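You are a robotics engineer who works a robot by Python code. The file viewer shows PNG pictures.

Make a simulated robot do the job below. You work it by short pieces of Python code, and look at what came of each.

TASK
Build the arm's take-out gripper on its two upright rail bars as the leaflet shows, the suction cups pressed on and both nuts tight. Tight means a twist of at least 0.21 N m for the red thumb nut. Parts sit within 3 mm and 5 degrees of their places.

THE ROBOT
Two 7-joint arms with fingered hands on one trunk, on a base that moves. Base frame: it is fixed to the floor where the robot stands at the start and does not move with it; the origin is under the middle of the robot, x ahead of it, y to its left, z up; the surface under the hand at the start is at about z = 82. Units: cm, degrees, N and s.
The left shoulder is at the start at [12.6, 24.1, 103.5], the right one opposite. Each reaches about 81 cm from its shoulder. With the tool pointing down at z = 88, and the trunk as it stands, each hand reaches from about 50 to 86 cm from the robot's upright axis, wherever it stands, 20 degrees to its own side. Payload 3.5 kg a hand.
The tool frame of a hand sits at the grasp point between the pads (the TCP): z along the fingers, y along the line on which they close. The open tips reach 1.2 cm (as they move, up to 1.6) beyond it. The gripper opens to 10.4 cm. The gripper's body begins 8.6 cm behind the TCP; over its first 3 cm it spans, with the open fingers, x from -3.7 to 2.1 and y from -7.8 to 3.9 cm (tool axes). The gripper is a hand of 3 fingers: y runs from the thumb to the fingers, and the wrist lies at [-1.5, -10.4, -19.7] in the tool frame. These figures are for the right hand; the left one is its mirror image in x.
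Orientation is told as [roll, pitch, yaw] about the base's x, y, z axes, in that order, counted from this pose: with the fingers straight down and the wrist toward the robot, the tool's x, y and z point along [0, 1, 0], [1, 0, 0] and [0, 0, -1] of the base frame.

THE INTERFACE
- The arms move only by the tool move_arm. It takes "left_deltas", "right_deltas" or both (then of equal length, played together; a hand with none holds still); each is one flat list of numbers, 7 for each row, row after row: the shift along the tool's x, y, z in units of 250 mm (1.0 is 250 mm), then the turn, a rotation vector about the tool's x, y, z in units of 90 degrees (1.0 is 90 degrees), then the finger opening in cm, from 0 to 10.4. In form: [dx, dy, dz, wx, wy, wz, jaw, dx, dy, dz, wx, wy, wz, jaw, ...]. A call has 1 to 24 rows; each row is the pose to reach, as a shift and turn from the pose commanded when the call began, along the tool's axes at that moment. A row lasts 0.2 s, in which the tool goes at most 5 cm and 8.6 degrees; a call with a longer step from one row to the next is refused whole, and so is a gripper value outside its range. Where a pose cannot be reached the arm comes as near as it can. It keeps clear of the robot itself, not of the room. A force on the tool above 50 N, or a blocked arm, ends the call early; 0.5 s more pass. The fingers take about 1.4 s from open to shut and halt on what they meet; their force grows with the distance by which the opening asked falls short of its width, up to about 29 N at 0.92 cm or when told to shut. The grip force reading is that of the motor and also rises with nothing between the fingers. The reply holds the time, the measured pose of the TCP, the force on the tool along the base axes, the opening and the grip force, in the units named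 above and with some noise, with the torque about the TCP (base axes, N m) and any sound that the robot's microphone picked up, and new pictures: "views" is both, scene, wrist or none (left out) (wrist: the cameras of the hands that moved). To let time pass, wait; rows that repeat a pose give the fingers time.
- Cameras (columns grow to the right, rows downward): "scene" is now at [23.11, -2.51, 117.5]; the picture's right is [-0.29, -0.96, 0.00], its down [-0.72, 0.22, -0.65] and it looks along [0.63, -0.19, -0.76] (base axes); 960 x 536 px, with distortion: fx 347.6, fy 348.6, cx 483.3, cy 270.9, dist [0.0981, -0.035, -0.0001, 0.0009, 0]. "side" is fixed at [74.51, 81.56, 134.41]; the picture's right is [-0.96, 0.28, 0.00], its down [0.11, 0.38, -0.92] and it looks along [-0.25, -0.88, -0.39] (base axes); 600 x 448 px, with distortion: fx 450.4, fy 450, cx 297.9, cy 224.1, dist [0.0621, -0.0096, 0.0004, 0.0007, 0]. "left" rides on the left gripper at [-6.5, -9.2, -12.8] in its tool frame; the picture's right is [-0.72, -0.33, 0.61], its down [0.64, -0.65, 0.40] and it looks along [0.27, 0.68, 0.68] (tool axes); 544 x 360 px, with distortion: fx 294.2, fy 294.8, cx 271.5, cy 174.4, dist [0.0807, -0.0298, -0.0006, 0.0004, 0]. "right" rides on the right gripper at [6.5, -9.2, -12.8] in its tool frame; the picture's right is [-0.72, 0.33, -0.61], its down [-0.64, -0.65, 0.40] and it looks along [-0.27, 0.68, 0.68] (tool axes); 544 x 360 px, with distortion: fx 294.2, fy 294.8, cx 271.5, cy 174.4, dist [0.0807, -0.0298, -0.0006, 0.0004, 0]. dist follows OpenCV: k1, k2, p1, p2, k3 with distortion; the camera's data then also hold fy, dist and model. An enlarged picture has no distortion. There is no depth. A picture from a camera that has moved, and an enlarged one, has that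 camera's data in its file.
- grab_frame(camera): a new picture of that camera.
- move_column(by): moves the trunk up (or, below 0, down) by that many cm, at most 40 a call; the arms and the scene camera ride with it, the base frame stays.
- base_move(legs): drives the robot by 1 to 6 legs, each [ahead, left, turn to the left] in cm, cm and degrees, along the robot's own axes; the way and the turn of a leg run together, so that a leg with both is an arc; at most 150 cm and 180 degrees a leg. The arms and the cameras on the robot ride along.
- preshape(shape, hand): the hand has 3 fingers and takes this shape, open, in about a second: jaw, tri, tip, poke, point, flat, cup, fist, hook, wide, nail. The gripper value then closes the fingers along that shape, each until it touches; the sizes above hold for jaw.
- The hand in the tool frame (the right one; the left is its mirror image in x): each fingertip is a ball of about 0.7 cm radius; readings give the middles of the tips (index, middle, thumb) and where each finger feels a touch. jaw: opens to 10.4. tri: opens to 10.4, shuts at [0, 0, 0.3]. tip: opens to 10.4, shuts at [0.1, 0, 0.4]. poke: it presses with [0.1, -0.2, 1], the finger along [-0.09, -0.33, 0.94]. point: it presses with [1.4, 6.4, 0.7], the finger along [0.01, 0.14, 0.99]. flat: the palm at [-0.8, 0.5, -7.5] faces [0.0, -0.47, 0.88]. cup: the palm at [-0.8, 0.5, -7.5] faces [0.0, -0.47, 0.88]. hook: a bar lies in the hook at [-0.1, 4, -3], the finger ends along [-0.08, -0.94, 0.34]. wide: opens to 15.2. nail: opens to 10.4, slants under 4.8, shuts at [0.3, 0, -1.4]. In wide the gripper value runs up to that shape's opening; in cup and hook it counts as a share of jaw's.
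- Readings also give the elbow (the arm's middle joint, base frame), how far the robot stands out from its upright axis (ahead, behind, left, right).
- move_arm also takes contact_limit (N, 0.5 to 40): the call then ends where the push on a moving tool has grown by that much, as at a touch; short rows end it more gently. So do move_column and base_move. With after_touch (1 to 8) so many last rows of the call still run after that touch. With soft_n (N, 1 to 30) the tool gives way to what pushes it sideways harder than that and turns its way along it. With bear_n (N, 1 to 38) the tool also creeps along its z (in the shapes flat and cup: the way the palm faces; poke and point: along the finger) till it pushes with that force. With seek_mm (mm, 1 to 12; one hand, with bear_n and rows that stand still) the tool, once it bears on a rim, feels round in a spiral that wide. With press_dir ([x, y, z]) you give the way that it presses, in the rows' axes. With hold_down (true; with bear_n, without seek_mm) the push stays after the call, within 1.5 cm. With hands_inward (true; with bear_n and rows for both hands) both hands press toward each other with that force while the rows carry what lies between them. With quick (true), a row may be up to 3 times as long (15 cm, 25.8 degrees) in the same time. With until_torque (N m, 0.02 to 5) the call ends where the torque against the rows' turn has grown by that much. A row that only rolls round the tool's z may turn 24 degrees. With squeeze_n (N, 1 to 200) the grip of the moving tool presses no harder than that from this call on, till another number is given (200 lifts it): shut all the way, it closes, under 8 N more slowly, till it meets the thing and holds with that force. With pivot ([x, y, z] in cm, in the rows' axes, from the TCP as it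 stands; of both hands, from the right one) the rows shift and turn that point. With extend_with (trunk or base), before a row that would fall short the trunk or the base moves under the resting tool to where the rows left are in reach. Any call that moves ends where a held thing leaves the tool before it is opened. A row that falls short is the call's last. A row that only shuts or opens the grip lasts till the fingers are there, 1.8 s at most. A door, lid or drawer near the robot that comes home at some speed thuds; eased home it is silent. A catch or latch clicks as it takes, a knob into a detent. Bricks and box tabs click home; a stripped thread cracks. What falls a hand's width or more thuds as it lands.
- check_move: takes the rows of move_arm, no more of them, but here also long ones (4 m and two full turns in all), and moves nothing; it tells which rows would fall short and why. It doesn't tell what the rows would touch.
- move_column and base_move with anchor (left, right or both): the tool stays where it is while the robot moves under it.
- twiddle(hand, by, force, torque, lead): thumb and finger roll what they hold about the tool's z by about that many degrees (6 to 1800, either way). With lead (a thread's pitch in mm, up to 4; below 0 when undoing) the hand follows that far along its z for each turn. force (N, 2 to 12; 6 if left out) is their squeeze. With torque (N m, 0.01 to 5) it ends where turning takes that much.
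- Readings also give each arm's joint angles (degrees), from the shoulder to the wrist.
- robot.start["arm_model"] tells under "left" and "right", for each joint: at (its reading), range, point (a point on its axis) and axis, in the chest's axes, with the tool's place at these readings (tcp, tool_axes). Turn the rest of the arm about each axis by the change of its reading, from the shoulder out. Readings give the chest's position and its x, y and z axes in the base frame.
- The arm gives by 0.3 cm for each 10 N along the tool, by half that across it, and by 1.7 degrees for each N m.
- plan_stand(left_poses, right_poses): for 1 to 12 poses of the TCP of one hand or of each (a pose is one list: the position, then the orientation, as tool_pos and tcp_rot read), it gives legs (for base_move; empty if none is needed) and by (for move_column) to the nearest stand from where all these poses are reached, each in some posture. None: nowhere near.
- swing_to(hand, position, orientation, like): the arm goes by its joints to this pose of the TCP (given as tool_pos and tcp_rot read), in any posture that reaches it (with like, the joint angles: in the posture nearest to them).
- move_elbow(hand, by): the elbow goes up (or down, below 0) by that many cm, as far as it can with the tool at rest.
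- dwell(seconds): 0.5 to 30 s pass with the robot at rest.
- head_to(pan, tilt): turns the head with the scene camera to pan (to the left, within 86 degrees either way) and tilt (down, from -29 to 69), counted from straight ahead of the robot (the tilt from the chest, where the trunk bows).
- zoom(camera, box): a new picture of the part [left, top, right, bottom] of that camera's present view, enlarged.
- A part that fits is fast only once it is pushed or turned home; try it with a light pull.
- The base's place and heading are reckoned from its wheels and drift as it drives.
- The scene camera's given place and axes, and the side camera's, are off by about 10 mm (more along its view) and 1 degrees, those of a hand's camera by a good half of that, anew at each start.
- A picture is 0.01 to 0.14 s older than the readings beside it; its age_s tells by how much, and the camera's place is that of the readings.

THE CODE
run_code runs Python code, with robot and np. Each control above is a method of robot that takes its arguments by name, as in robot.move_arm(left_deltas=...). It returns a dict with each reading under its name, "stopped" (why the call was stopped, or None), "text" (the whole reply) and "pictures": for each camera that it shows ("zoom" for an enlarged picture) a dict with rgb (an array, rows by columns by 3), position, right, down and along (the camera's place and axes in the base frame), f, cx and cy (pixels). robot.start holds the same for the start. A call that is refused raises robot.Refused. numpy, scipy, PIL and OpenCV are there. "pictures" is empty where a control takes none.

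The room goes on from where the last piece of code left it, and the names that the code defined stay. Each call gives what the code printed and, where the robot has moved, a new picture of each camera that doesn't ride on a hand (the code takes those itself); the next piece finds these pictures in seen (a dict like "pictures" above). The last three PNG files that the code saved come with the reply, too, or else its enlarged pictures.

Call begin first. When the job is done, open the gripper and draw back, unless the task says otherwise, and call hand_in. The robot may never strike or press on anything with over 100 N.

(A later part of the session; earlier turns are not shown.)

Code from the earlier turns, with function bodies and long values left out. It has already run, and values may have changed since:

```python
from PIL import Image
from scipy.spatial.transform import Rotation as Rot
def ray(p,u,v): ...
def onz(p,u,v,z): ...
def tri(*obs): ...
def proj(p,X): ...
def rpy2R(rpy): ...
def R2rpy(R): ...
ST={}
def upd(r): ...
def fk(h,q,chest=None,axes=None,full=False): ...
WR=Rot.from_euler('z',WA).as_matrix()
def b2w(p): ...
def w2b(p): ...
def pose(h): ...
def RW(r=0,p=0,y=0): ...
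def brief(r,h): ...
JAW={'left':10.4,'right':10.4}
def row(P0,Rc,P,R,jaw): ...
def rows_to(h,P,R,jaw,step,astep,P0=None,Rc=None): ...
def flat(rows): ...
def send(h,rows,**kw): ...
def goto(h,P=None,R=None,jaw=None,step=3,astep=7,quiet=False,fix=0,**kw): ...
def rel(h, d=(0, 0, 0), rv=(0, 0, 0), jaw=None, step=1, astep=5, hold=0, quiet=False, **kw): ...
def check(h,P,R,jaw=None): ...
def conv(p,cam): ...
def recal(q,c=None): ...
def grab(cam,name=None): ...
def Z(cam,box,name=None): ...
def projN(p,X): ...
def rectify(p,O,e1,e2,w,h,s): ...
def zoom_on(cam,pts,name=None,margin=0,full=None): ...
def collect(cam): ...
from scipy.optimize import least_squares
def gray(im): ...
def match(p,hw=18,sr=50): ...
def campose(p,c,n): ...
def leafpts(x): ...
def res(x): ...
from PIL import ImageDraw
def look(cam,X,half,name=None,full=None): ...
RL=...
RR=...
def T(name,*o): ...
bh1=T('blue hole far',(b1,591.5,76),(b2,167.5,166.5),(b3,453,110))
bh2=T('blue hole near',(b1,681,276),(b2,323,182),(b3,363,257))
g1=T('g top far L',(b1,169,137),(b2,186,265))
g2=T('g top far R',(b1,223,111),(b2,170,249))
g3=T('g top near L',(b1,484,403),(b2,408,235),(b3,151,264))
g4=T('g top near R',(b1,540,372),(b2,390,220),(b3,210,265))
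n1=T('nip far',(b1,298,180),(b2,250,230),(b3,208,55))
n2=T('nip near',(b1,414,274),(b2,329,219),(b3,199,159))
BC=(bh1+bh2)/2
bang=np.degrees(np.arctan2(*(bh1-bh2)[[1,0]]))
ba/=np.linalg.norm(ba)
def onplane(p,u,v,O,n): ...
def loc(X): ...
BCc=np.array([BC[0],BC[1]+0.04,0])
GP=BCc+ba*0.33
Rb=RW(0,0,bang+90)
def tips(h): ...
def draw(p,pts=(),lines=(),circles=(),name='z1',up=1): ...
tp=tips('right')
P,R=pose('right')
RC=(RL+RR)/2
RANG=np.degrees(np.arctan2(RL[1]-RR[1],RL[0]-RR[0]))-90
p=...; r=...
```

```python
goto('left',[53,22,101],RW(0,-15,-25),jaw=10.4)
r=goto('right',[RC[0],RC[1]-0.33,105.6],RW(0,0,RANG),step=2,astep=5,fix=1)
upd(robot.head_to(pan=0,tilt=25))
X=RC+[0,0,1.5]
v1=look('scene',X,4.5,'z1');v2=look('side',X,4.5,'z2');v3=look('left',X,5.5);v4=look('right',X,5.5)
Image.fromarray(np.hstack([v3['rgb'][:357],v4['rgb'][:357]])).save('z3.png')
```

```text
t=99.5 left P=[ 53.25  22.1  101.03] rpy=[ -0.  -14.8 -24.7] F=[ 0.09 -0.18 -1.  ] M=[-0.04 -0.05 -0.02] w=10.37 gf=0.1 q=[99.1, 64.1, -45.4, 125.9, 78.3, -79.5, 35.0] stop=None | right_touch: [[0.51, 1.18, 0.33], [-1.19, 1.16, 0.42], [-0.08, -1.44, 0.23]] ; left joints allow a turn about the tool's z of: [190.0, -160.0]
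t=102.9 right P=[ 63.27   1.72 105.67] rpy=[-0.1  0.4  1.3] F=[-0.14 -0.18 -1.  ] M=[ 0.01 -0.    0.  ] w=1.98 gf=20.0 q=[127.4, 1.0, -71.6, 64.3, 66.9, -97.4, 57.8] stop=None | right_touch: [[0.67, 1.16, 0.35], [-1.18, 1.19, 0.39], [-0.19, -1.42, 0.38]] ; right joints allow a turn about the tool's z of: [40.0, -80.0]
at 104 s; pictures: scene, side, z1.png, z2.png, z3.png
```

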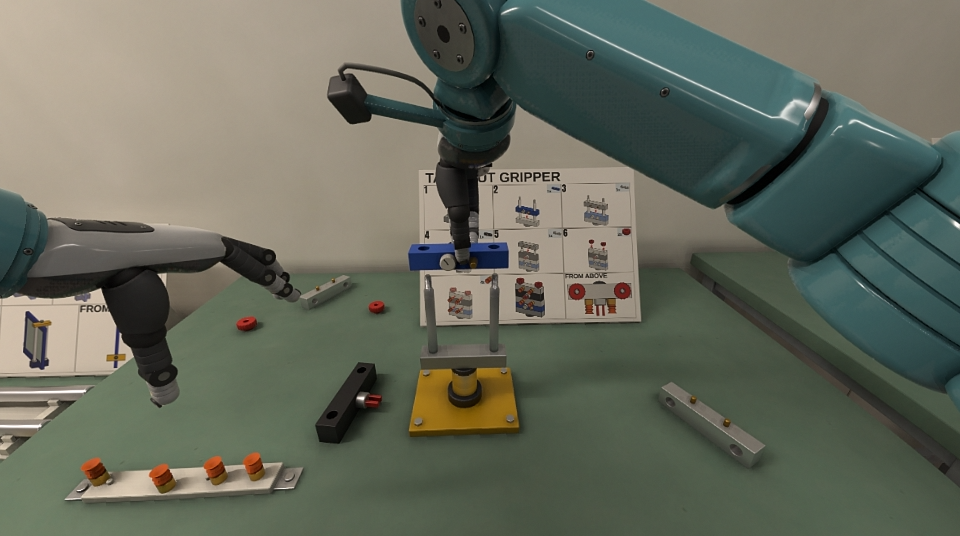

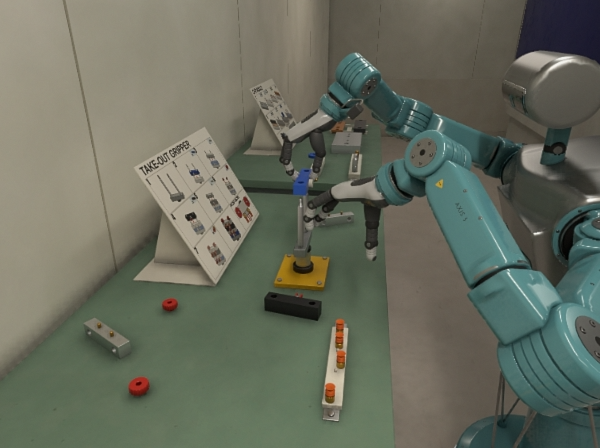

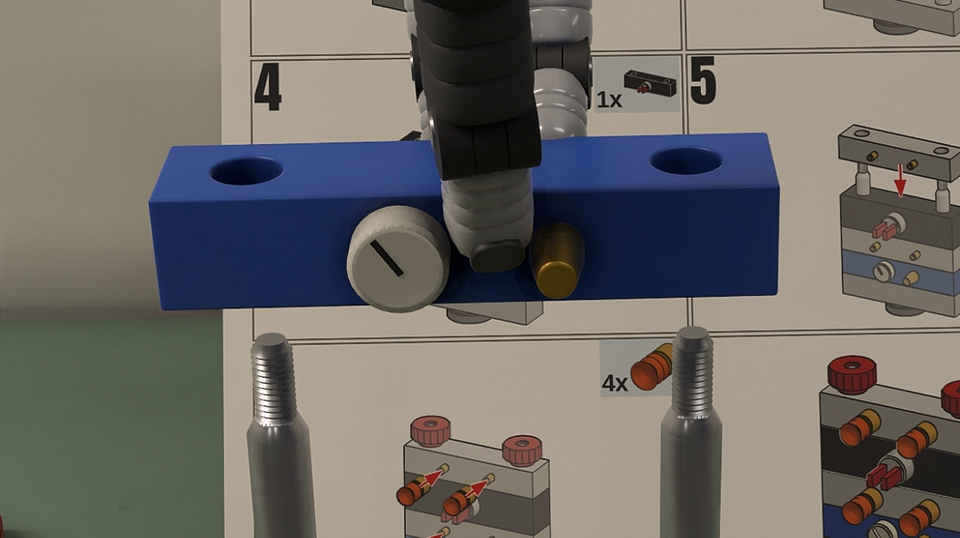

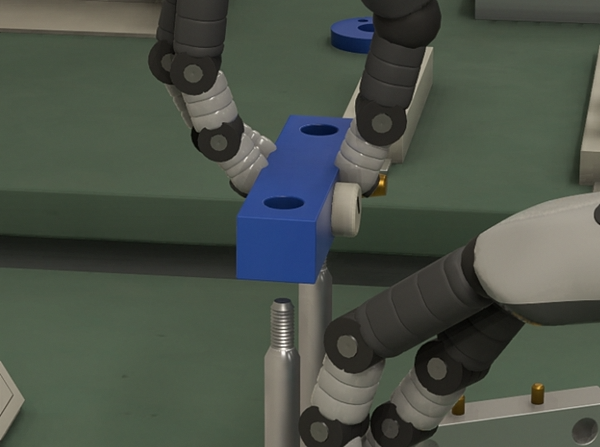

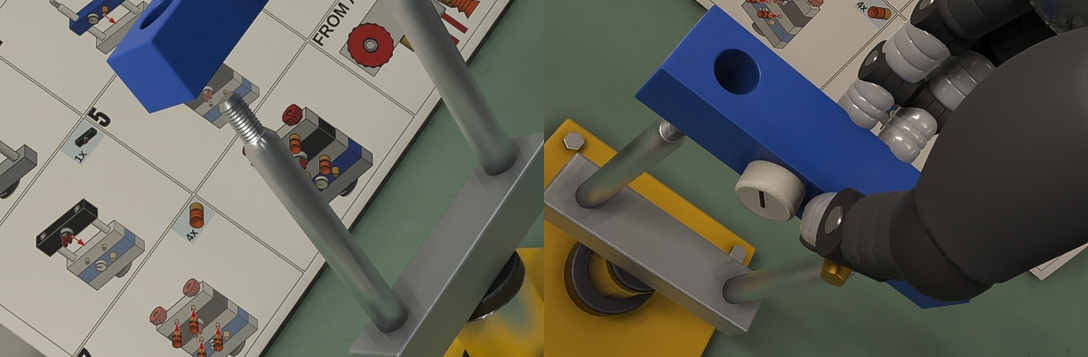

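```python
def fitpose(obs,P0,R0_=np.eye(3),show=True):
    def rs(x):
        R=Rot.from_rotvec(x[3:]).as_matrix()@R0_
        return np.concatenate([(projN(p,x[:3]+R@np.array(m,float))-uv)*np.linalg.norm(x[:3]-p['position'])/p['f'] for p,m,uv in obs])
    s=least_squares(rs,np.r_[P0,0,0,0]);R=Rot.from_rotvec(s.x[3:]).as_matrix()@R0_
    if show: print('pos',s.x[:3],'rpy',Rot.from_matrix(R).as_euler('xyz',degrees=True),'res',np.abs(s.fun).reshape(-1,2).max(1))
    return s.x[:3],R
def barpts(H):
    L,D=5.55,1.3;h=H/2
    return dict(hL=(0,4,h),hR=(0,-4,h),TFL=(-D,L,h),TFR=(-D,-L,h),TBL=(D,L,h),TBR=(D,-L,h),BFL=(-D,L,-h),BFR=(-D,-L,-h),BBL=(D,L,-h),BBR=(D,-L,-h))
m=barpts(2.2)
obs=[(v1,m['hL'],(246.5,171)),(v1,m['hR'],(686,160.5)),(v1,m['TFL'],(149,202)),(v1,m['TFR'],(780,186)),(v1,m['TBL'],(171,146)),(v1,m['TBR'],(766,132)),(v1,m['BFL'],(162,310)),(v1,m['BFR'],(778,294)),
(v2,m['hL'],(284,202.5)),(v2,m['hR'],(319,130)),(v2,m['TBL'],(236,217)),(v2,m['TFL'],(315,221)),(v2,m['BBL'],(237,278)),(v2,m['BFL'],(315,282)),(v2,m['TBR'],(290,115))]
Pb,Rb_=fitpose(obs,RC+[0,0,2])
T('railL',(v1,270.5,340),(v2,281.5,301));print(RL, projN(v1,RR),projN(v1,RL),projN(v2,RL))
print('bottom holes',Pb+Rb_@[0,4,-1.1]-RL,Pb+Rb_@[0,-4,-1.1]-RR)
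```

```text
pos [ 63.28   2.14 104.6 ] rpy [-0.82 -0.24  0.77] res [0.03 0.03 0.05 0.03 0.03 0.01 0.03 0.05 0.01 0.01 0.04 0.04 0.07 0.09
 0.01]
railL [ 63.31   5.98 102.15] [0.01 0.01]
[ 63.27   6.02 102.07] [691.03 337.04] [268.58 343.78] [282.57 304.03]
bottom holes [-0.04  0.1   1.37] [-0.09  0.1   1.47]
at 104 s; pictures: none, as the robot has not moved
```

```python
r=rel('right',(0.07,-0.12,-0.8),rv=(0.7,0.1,0.2),step=0.5,hold=2)
r=rel('right',(0,0,-3.7),step=0.4,contact_limit=4,hold=2)
X=RC+[0,0,-1]
v1=look('scene',X,4.5,'z1');v2=look('side',X,4.5,'z2')
```

```text
t=105.1 right P=[ 63.2    1.78 104.72] rpy=[0.4 0.3 1.3] F=[ 0.04 -0.98 -1.7 ] M=[-0.04 -0.04  0.01] w=1.98 gf=19.4 q=[126.2, 2.2, -71.6, 66.7, 66.5, -97.0, 59.2] stop=None | left_mean force: [0.57, 0.24, -0.02] ; right_mean force: [-0.39, -0.24, -2.04] ; right_touch: [[0.57, 1.19, 0.34], [-1.16, 1.18, 0.24], [-0.09, -1.31, 0.29]] ; right joints allow a turn about the tool's z of: [50.0, -80.0]
t=107.5 right P=[ 63.31   1.8  101.95] rpy=[0.3 0.2 1.4] F=[ 2.   -1.58 -1.1 ] M=[-0.04 -0.05  0.07] w=1.91 gf=19.1 q=[124.0, 3.7, -73.7, 71.0, 65.9, -95.4, 62.1] stop=stopped in row 9 (right hand): the force on the tool changed by as much as was asked; the commanded pose now lies on the row's line, as far along as the tool got | right_touch: [[0.44, 1.17, 0.38], [-1.14, 1.19, 0.34], [-0.12, -1.41, 0.32]] ; right joints allow a turn about the tool's z of: [50.0, -90.0] ; stopped in row 9 (right hand): the force on the tool changed by as much as was asked; the commanded pose now lies on the row's line, as far along as the tool got
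at 108 s; pictures: scene, side, z1.png, z2.png
```

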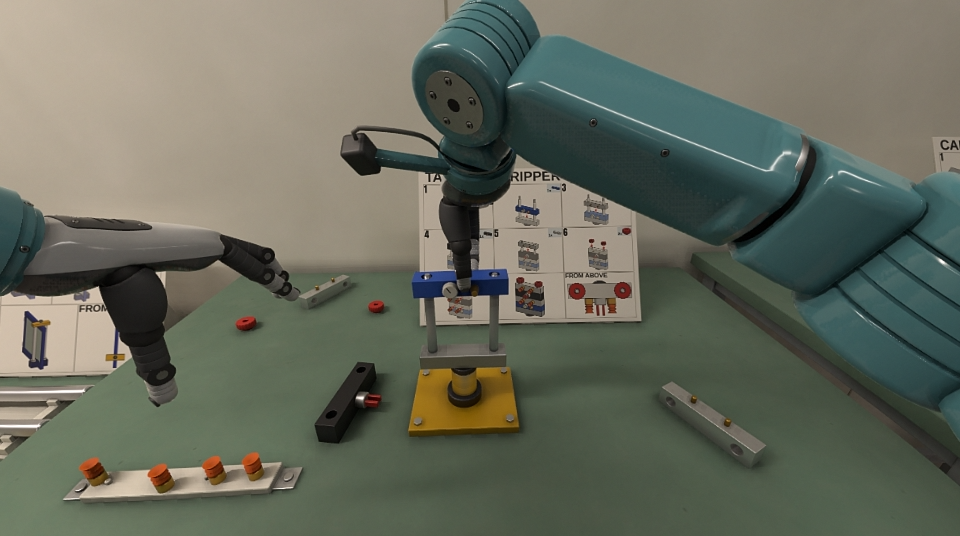

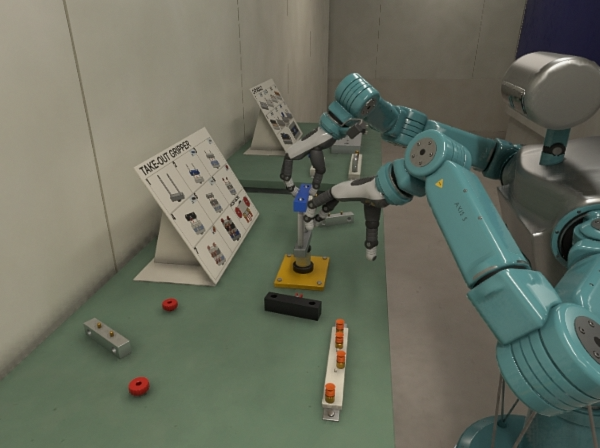

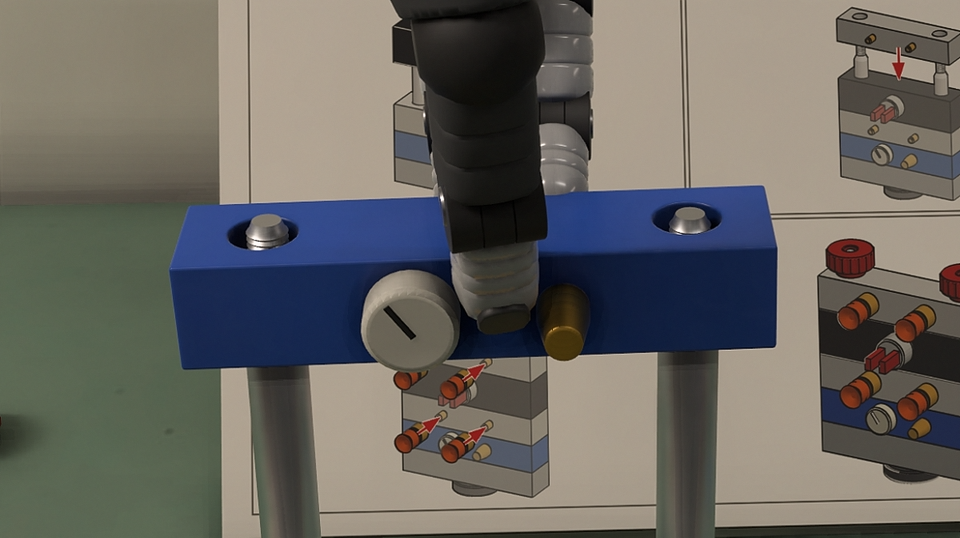

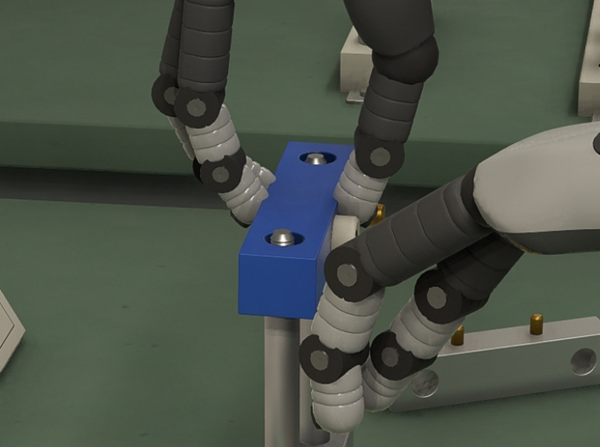

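```python
def Fm(r,h):
    k=h+'_mean force';return WR.T@np.array(r[k] if k in r else r[h+'_contact_force'])
def slide(h,zend,dz=1.0,lim=7,k=0.025,fmax=3.0):
    r=rel(h,hold=2,quiet=True)
    for i in range(20):
        F_=Fm(r,h);P,R=pose(h)
        print(P,F_,WR.T@np.array(r[h+'_moment']),r[h+'_grip_width'],'STOP' if r['stopped'] else '')
        if P[2]<=zend+0.05 or F_[2]>fmax: break
        d=np.r_[np.clip(F_[:2]*k,-0.1,0.1),-min(dz,P[2]-zend)]
        r=rel(h,d,step=0.5,hold=3,contact_limit=lim,quiet=True)
    return r
r=rel('right',(0.05,-0.05,0),rv=(0.4,0,0),hold=2)
r=slide('right',95.0)
X=RC+[0,0,-4]
v1=look('scene',X,9,'z1');v2=look('side',X,9,'z2')
```

```text
t=108.2 right P=[ 63.31   1.78 102.  ] rpy=[0.9 0.2 1.5] F=[ 1.92 -0.95 -1.7 ] M=[-0.   -0.04  0.08] w=1.91 gf=20.2 q=[123.9, 4.1, -73.5, 71.4, 65.9, -95.2, 62.3] stop=None | left_mean force: [0.27, -0.32, -0.26] ; right_mean force: [1.51, -2.37, -2.08] ; right_touch: [[0.42, 1.14, 0.45], [-1.07, 1.22, 0.33], [-0.1, -1.44, 0.33]] ; right joints allow a turn about the tool's z of: [50.0, -90.0]
[ 63.31   1.78 102.  ] [ 2.09 -1.73 -2.31] [ 0.01 -0.06  0.06] 1.91 
[ 63.24   1.56 101.12] [ 1.12  1.23 -1.34] [-0.   -0.01  0.08] 1.91 
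[ 63.48   1.6  100.14] [-0.48  0.19 -1.37] [ 0.01 -0.    0.06] 1.91 
[63.25  1.6  99.15] [ 2.17  0.16 -0.85] [0.   0.   0.06] 1.94 
[63.25  1.71 98.07] [ 1.62 -0.85 -1.01] [-0.03 -0.    0.07] 1.99 
[63.42  1.64 97.1 ] [-0.02  0.31 -1.5 ] [ 0.   -0.01  0.04] 1.99 
[63.45  1.6  96.09] [ 2.17  1.58 -0.62] [ 0.04 -0.03  0.1 ] 1.99 
[63.29  1.7  95.07] [ 0.18  0.12 -1.31] [ 0.   -0.01  0.07] 1.99 
[63.31  1.69 95.08] [-0.18  0.21 -1.44] [0.01 0.03 0.02] 1.99 
[63.33  1.75 94.89] [ 0.04  0.08 -1.23] [-0.01 -0.    0.04] 1.99
at 121 s; pictures: scene, side, z1.png, z2.png
```

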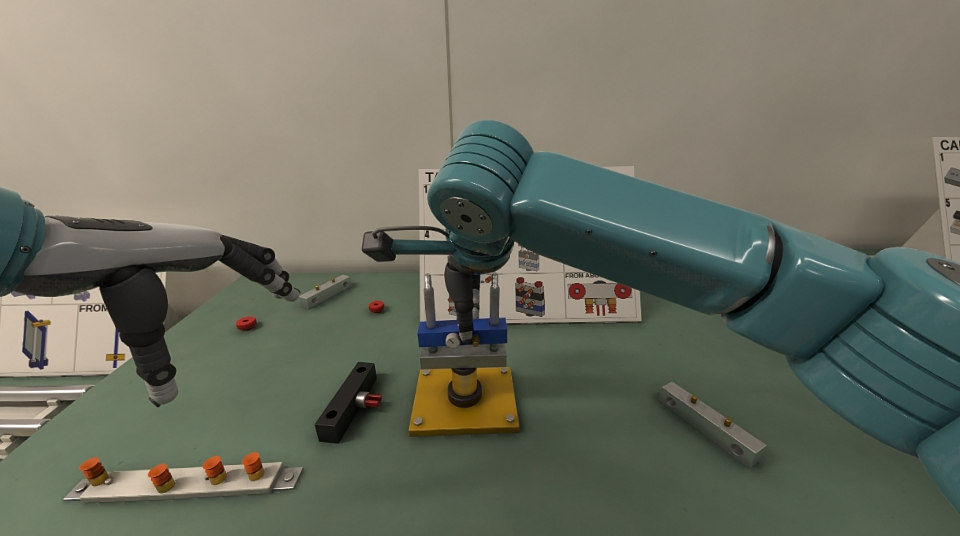

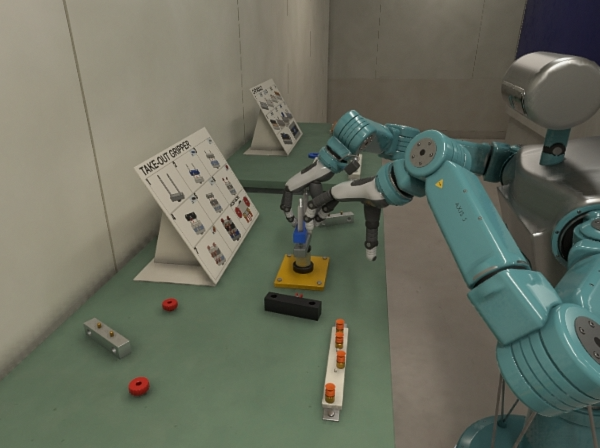

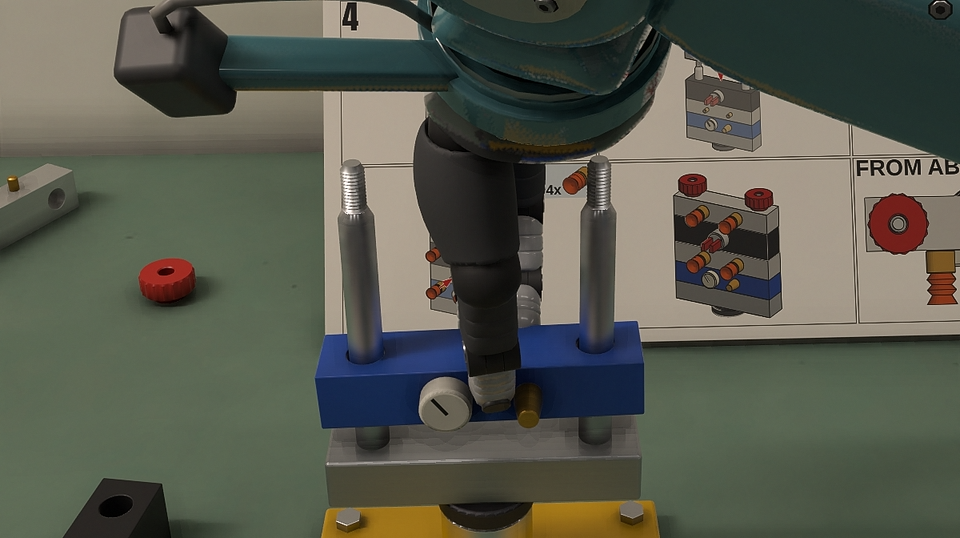

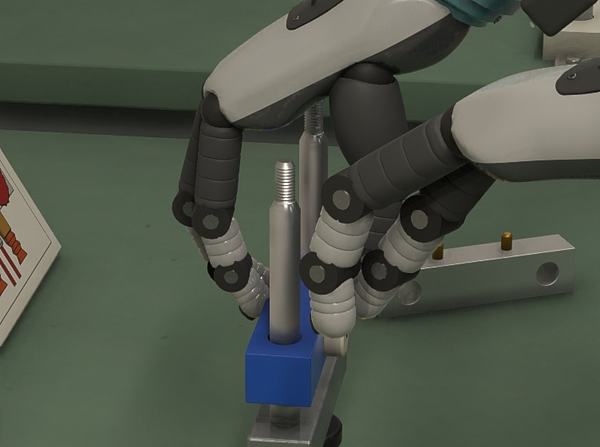

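```python
r=rel('right',(0,0,-2.2),step=0.3,contact_limit=4,hold=2)
X=RC+[0,0,-7]
v1=look('scene',X,7,'z1');v2=look('side',X,9,'z2')
```

```text
t=122.5 right P=[63.53  1.66 93.43] rpy=[0.8 0.4 1.4] F=[-3.19 -2.57 -2.1 ] M=[-0.02  0.   -0.03] w=1.88 gf=20.0 q=[114.3, 7.2, -77.1, 80.4, 59.3, -91.1, 68.5] stop=stopped in row 6 (right hand): the force on the tool changed by as much as was asked; the commanded pose now lies on the row's line, as far along as the tool got | right_touch: [[0.44, 1.06, 0.38], [-0.98, 1.11, 0.37], [-0.07, -1.55, 0.29]] ; right joints allow a turn about the tool's z of: [60.0, -100.0] ; stopped in row 6 (right hand): the force on the tool changed by as much as was asked; the commanded pose now lies on the row's line, as far along as the tool got
at 122 s; pictures: scene, side, z1.png, z2.png
```

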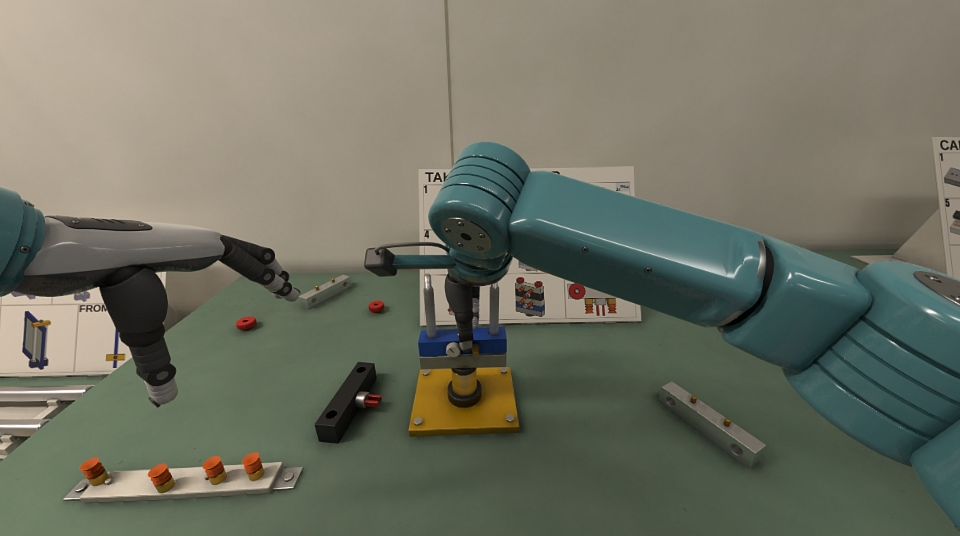

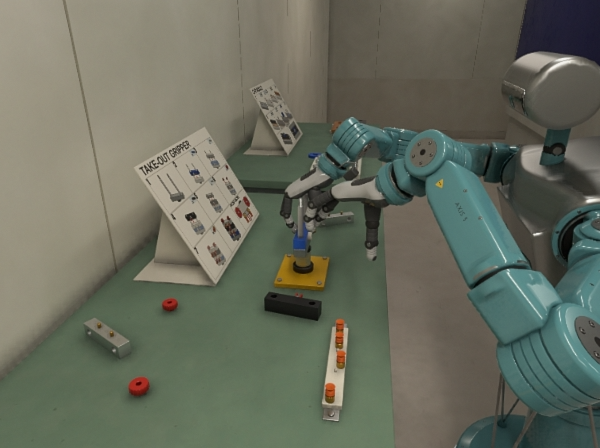

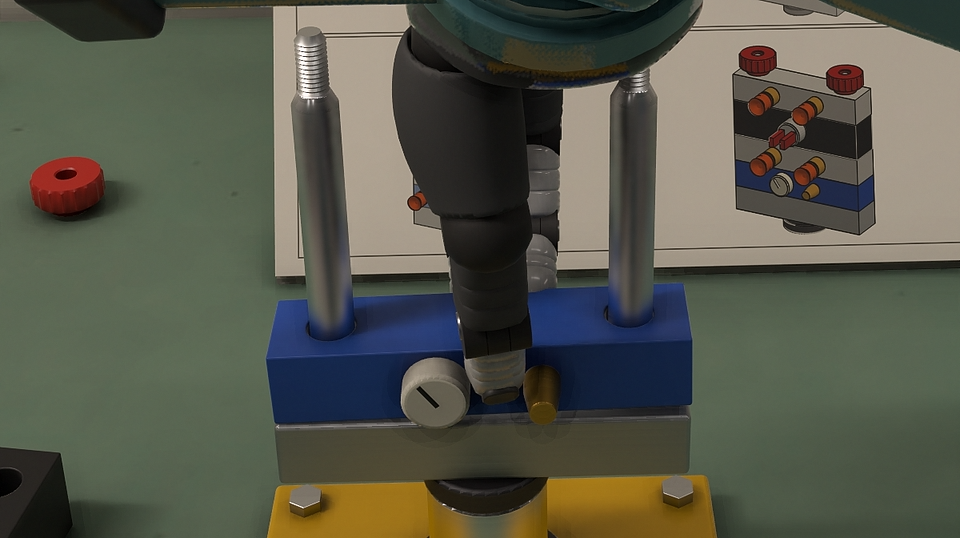

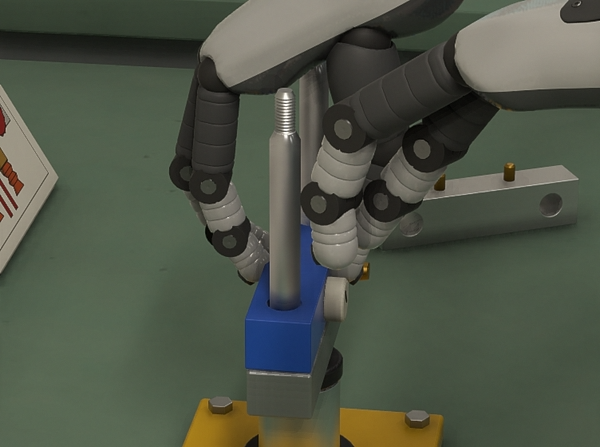

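```python
r=rel('right',(-0.15,0,-0.15),step=0.3,hold=2)
r=rel('right',jaw=4.0,hold=3)
r=rel('right',(0,0,14),step=1.2,contact_limit=8)
X=RC+[0,0,-7]
v1=look('scene',X,7,'z1');v2=look('side',X,9,'z2')
```

```text
t=123.1 right P=[63.46  1.63 93.54] rpy=[1.  0.2 1.4] F=[-0.46 -2.68 -0.6 ] M=[0.   0.   0.04] w=1.95 gf=20.4 q=[114.2, 7.4, -77.1, 81.0, 59.2, -91.2, 68.8] stop=None | left_mean force: [0.22, -0.07, 0.07] ; right_mean force: [-0.95, -1.85, -1.66] ; right_touch: [[0.59, 1.19, 0.4], [-1.06, 1.16, 0.33], [0.06, -1.37, 0.26]] ; right joints allow a turn about the tool's z of: [60.0, -100.0]
t=125.1 right P=[63.17  1.73 93.45] rpy=[1.  0.3 1.4] F=[ 0.22 -0.23  0.6 ] M=[0.   0.   0.03] w=3.87 gf=0.0 q=[114.2, 7.3, -77.1, 80.9, 59.3, -91.3, 68.8] stop=None | left_mean force: [-0.1, -0.03, -0.01] ; right_mean force: [0.03, -0.67, -0.3] ; right joints allow a turn about the tool's z of: [60.0, -100.0]
t=131.2 right P=[ 63.04   1.65 107.5 ] rpy=[1.1 0.3 1.4] F=[ 0.09  0.04 -0.6 ] M=[-0.01 -0.02 -0.02] w=3.87 gf=0.0 q=[129.0, 0.3, -69.4, 61.6, 67.0, -98.3, 56.1] stop=None | right joints allow a turn about the tool's z of: [40.0, -80.0]
at 131 s; pictures: scene, side, z1.png, z2.png
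```

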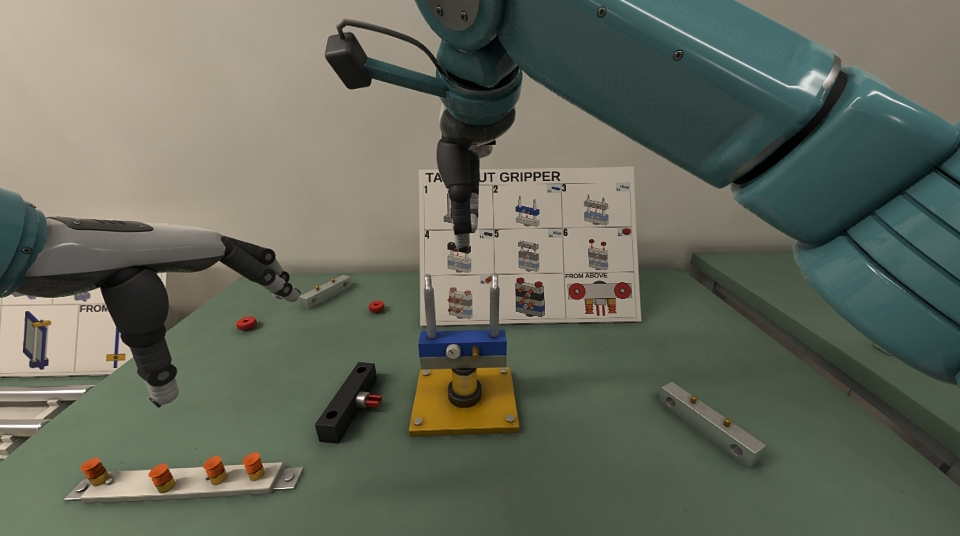

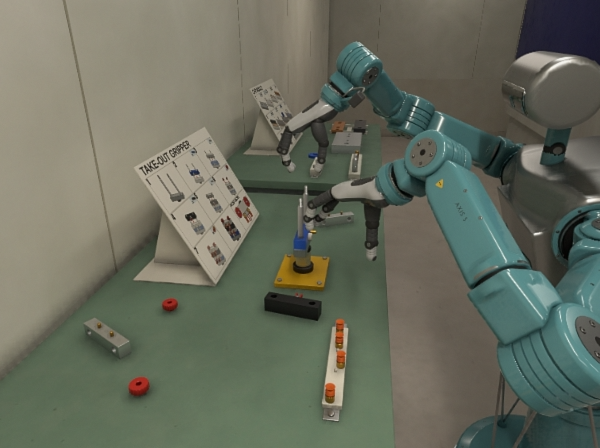

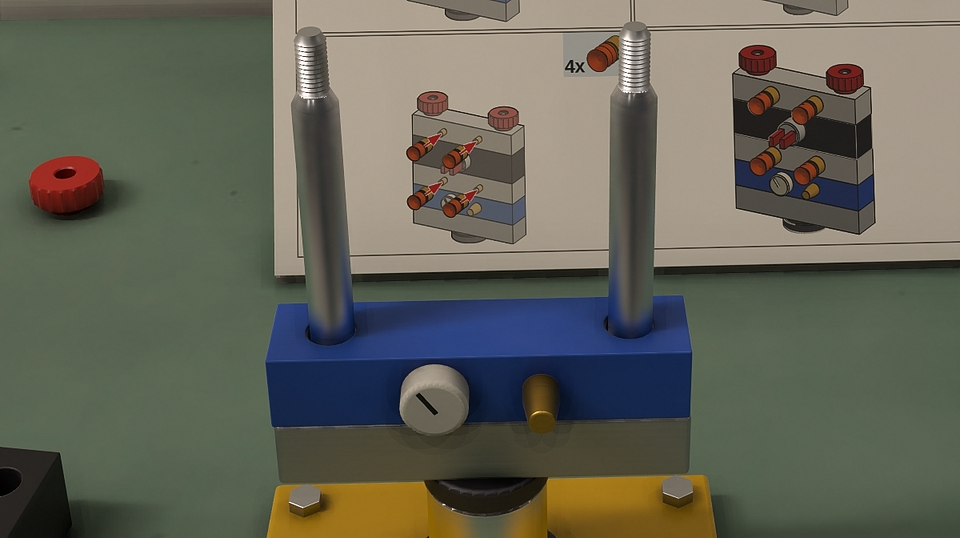

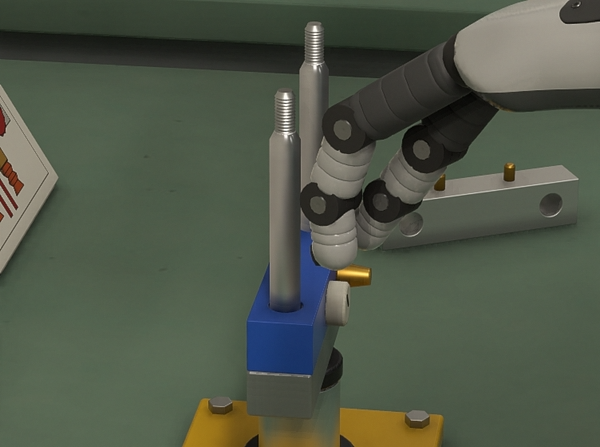

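```python
GC=(n1+n2)/2;gang=np.degrees(np.arctan2(*(g1+g2-g3-g4)[[1,0]]));print(GC,gang,(g1+g2+g3+g4)/4)
def check_path(h,poses,jaw=None,step=12,astep=25):
    P0,Rc=pose(h);jaw=JAW[h] if jaw is None else jaw;rows=[];Pp,Rp=P0,Rc
    for P,R in poses:
        P=np.array(P,float);rv=Rot.from_matrix(Rp.T@R).as_rotvec()
        n=int(max(1,np.ceil(np.linalg.norm(P-Pp)/step),np.ceil(np.degrees(np.linalg.norm(rv))/astep)))
        rows+=[row(P0,Rc,Pp+(P-Pp)*i/n,Rp@Rot.from_rotvec(rv*i/n).as_matrix(),jaw) for i in range(1,n+1)];Pp,Rp=P,R
    r=robot.check_move(**{h+'_deltas':flat(rows)});print(len(rows),r['text'].split('\n')[0])
def tiltR(yaw,th): return RW(0,0,yaw)@Rot.from_euler('x',th,degrees=True).as_matrix()
print(tiltR(-100,48))
goto('right',[58,-22,105],RW(0,0,-20),jaw=3.4)
check_path('right',[([59,-29,92],RW(0,0,gang-90)),([59,-29,84.5],RW(0,0,gang-90)),([59,-27,86],RW(0,0,-105)),([59,-29,84.5],tiltR(-105,48)),([58,-33,84.5],tiltR(-105,48))])
```

```text
[ 59.18 -28.82  85.56] 29.00219263044252 [ 59.14 -28.82  84.68]
[[ 0.98 -0.12  0.13]
 [-0.17 -0.66  0.73]
 [ 0.   -0.74 -0.67]]
t=133.7 right P=[ 58.36 -21.71 105.25] rpy=[  0.1  -0.2 -19.9] F=[ 0.9   0.67 -0.1 ] M=[ 0.    0.   -0.03] w=3.46 gf=0.0 q=[138.3, 40.8, -85.2, 99.9, 79.9, -102.0, 74.4] stop=None | right joints allow a turn about the tool's z of: [90.0, -130.0]
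8 every row is in reach
at 134 s; pictures: scene, side
```

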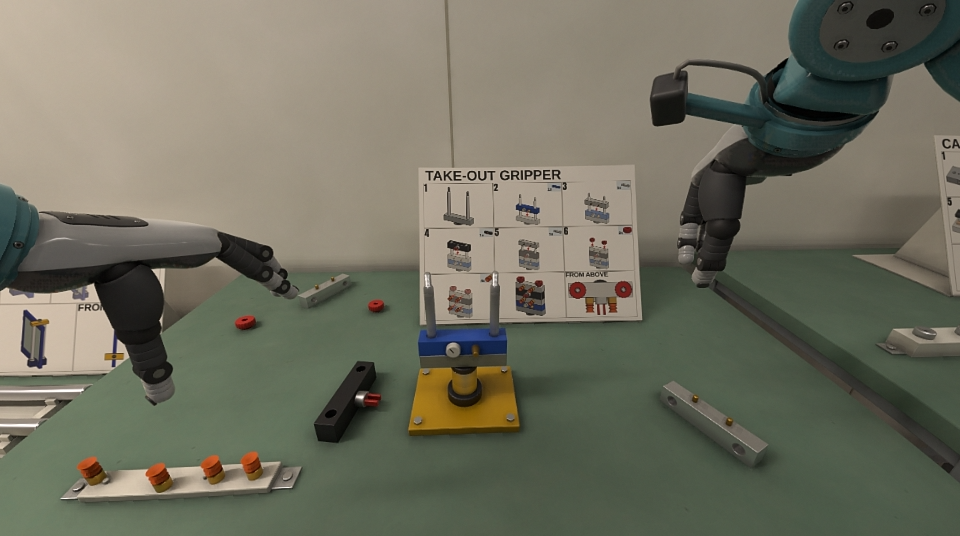

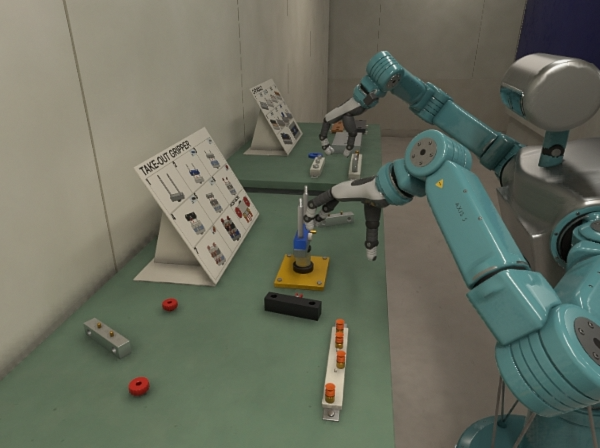

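```python
goto('left',[50,27,104],RW(0,-15,-10))
upd(robot.head_to(pan=-30,tilt=40))
Rg=RW(0,0,gang-90);GP=np.array([59.15,-28.82,0])+Rg[:,0]*0.25
goto('right',GP+[0,0,92],Rg,jaw=3.4)
goto('right',GP+[0,0,86.5],Rg,step=1.5)
P,R=pose('right')
r=rel('right',GP+[0,0,84.45]-P,step=0.5,contact_limit=3)
if not r['stopped']:
    r=rel('right',jaw=0,hold=3,squeeze_n=15)
p=look('right',GP+[0,0,84],5,'z1');p=look('scene',GP+[0,0,85],5,'z2');p=look('side',GP+[0,0,85],5,'z3')
```

```text
t=134.8 left P=[ 50.3   27.05 104.04] rpy=[ -0.2 -15.2 -10.1] F=[ 0.31  0.04 -0.1 ] M=[ 0.   -0.01 -0.03] w=10.37 gf=0.0 q=[105.8, 70.0, -42.2, 129.8, 79.7, -90.3, 45.9] stop=None | left joints allow a turn about the tool's z of: [200.0, -140.0]
t=137.8 right P=[ 59.41 -28.75  91.82] rpy=[ -0.1   0.3 -61.2] F=[ 0.13 -0.72 -0.4 ] M=[-0.06  0.04 -0.04] w=3.46 gf=0.1 q=[135.5, 41.4, -108.2, 102.2, 76.9, -103.4, 115.3] stop=None | right joints allow a turn about the tool's z of: [90.0, -200.0]
t=138.9 right P=[ 59.28 -28.87  86.33] rpy=[ -0.3  -0.5 -60.9] F=[ 0.08 -0.85  0.4 ] M=[ 0.01 -0.06 -0.02] w=3.46 gf=0.1 q=[129.3, 41.7, -110.1, 104.9, 71.6, -100.2, 120.0] stop=None | right joints allow a turn about the tool's z of: [90.0, -250.0]
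t=140.1 right P=[ 59.31 -28.82  84.65] rpy=[ -0.3  -0.5 -61. ] F=[ 0.36  0.85 -0.3 ] M=[-0.    0.01  0.02] w=3.46 gf=0.2 q=[127.2, 41.6, -110.7, 105.1, 70.0, -99.1, 121.4] stop=None | right joints allow a turn about the tool's z of: [80.0, -250.0]
t=141.9 right P=[ 59.32 -28.79  84.7 ] rpy=[ -0.2  -0.5 -60.9] F=[ 0.67  0.44 -0.5 ] M=[-0.01 -0.03  0.03] w=1.67 gf=15.0 q=[127.3, 41.6, -110.7, 105.1, 70.0, -99.1, 121.4] stop=None | left_mean force: [-0.21, 0.07, 0.12] ; right_mean force: [0.07, -0.02, 0.23] ; right_touch: [[0.51, 0.82, 0.38], [-1.09, 0.93, 0.23], [-0.01, -1.34, 0.32]] ; right joints allow a turn about the tool's z of: [80.0, -250.0]
at 142 s; pictures: scene, side, z1.png, z2.png, z3.png
```

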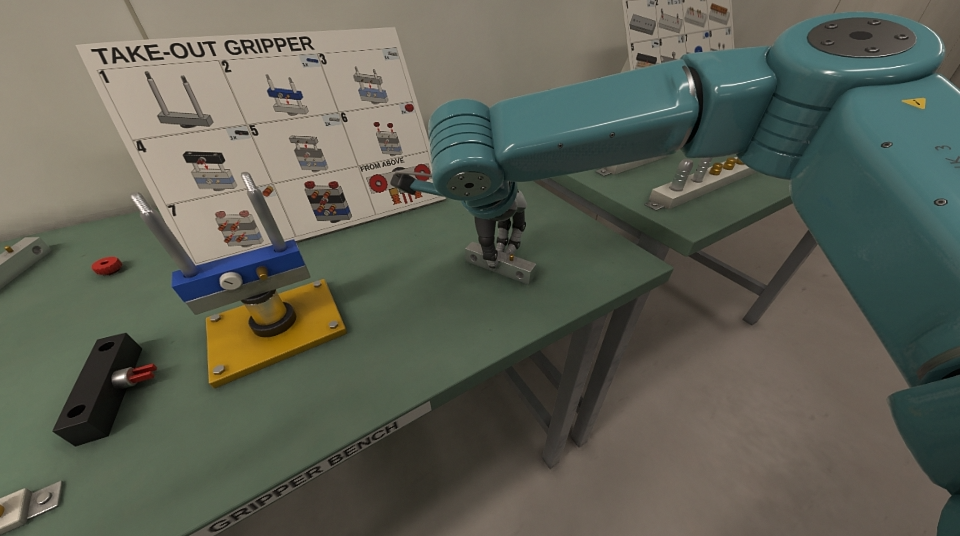

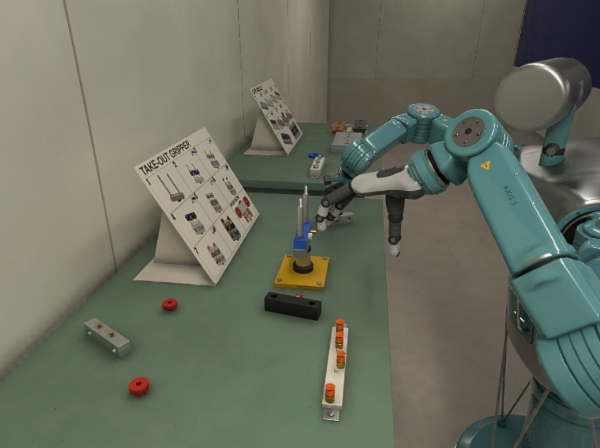

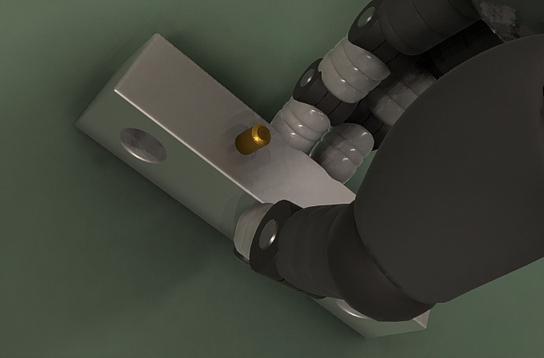

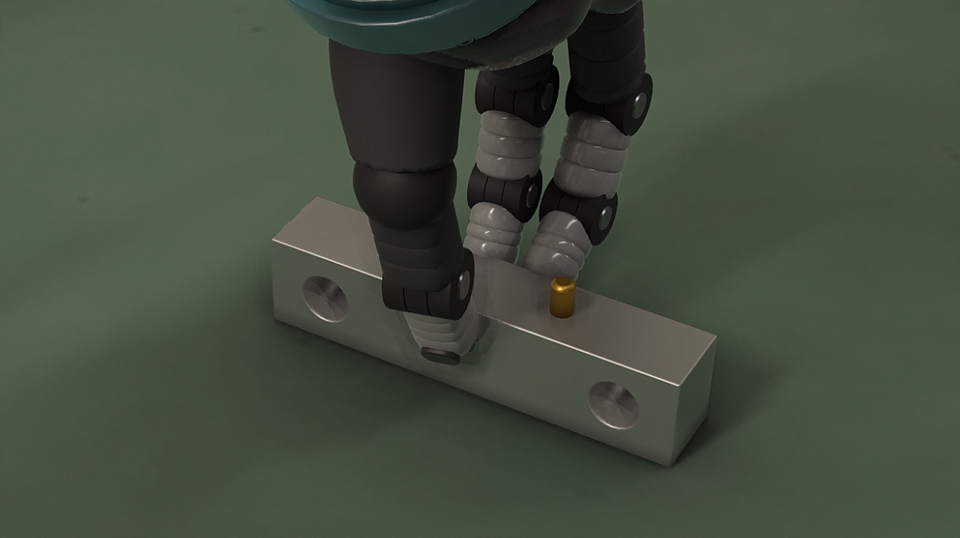

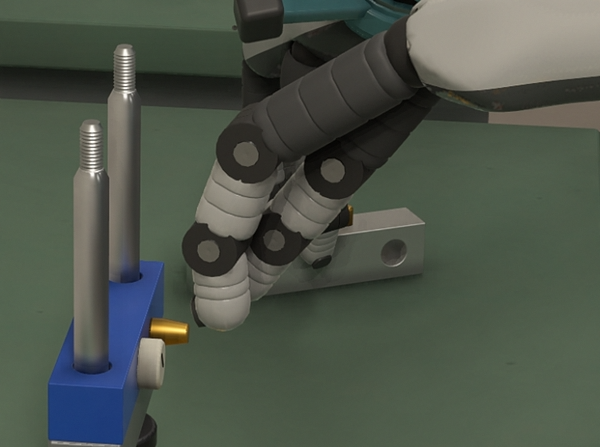

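```python
JAW['right']=0
r=rel('right',(0,0,1.2),step=0.6)
r=goto('right',[58,-25,85.9],RW(0,0,-105)@Rot.from_euler('x',20,degrees=True).as_matrix(),step=1.5,astep=5)
r=goto('right',[58,-25,85.4],tiltR(-105,52),step=1.5,astep=4)
r=rel('right',(0,0,-1.5),step=0.2,contact_limit=2.0)
P,R=pose('right')
p=look('right',P,5,'z1');p=look('scene',P,5,'z2');p=look('side',P,5,'z3')
```

```text
t=143.1 right P=[ 59.35 -28.81  85.92] rpy=[ -0.2  -0.5 -60.9] F=[ 1.08  0.53 -1.5 ] M=[-0.02 -0.03 -0.02] w=1.67 gf=15.3 q=[129.6, 41.5, -111.3, 104.9, 71.7, -99.3, 120.6] stop=None | right_touch: [[0.49, 0.91, 0.39], [-1.11, 0.89, 0.32], [-0.02, -1.3, 0.35]] ; right joints allow a turn about the tool's z of: [90.0, -250.0]
t=145.5 right P=[ 57.86 -24.89  85.79] rpy=[  -0.1   20.2 -105.3] F=[-0.32 -0.49 -1.2 ] M=[ 0.01  0.   -0.01] w=1.67 gf=15.0 q=[124.3, 39.7, -101.8, 92.4, 95.3, -103.6, 155.7] stop=None | right_touch: [[0.56, 0.89, 0.39], [-1.09, 0.94, 0.34], [0.03, -1.29, 0.33]] ; right joints allow a turn about the tool's z of: [30.0, -130.0]
t=147.4 right P=[ 57.85 -25.07  85.49] rpy=[   0.4   52.  -104.3] F=[ 0.41  0.53 -1.4 ] M=[ 0.   -0.01  0.04] w=1.69 gf=15.3 q=[114.0, 59.3, -92.3, 98.8, 102.3, -80.3, 143.6] stop=None | right_touch: [[0.58, 0.95, 0.29], [-1.26, 1.04, 0.33], [0.0, -1.23, 0.28]] ; right joints allow a turn about the tool's z of: [80.0, -100.0]
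t=149.2 right P=[ 58.12 -24.94  84.76] rpy=[   0.1   51.7 -104.5] F=[-0.81 -0.62  1.  ] M=[-0.04  0.08 -0.03] w=1.68 gf=15.3 q=[113.1, 59.0, -92.4, 98.5, 101.7, -79.6, 143.5] stop=stopped in row 6 (right hand): the force on the tool changed by as much as was asked; the commanded pose now lies on the row's line, as far along as the tool got | right_touch: [[0.6, 0.88, 0.36], [-1.12, 0.88, 0.28], [0.0, -1.29, 0.31]] ; right joints allow a turn about the tool's z of: [80.0, -100.0] ; stopped in row 6 (right hand): the force on the tool changed by as much as was asked; the commanded pose now lies on the row's line, as far along as the tool got
at 149 s; pictures: scene, side, z1.png, z2.png, z3.png
```

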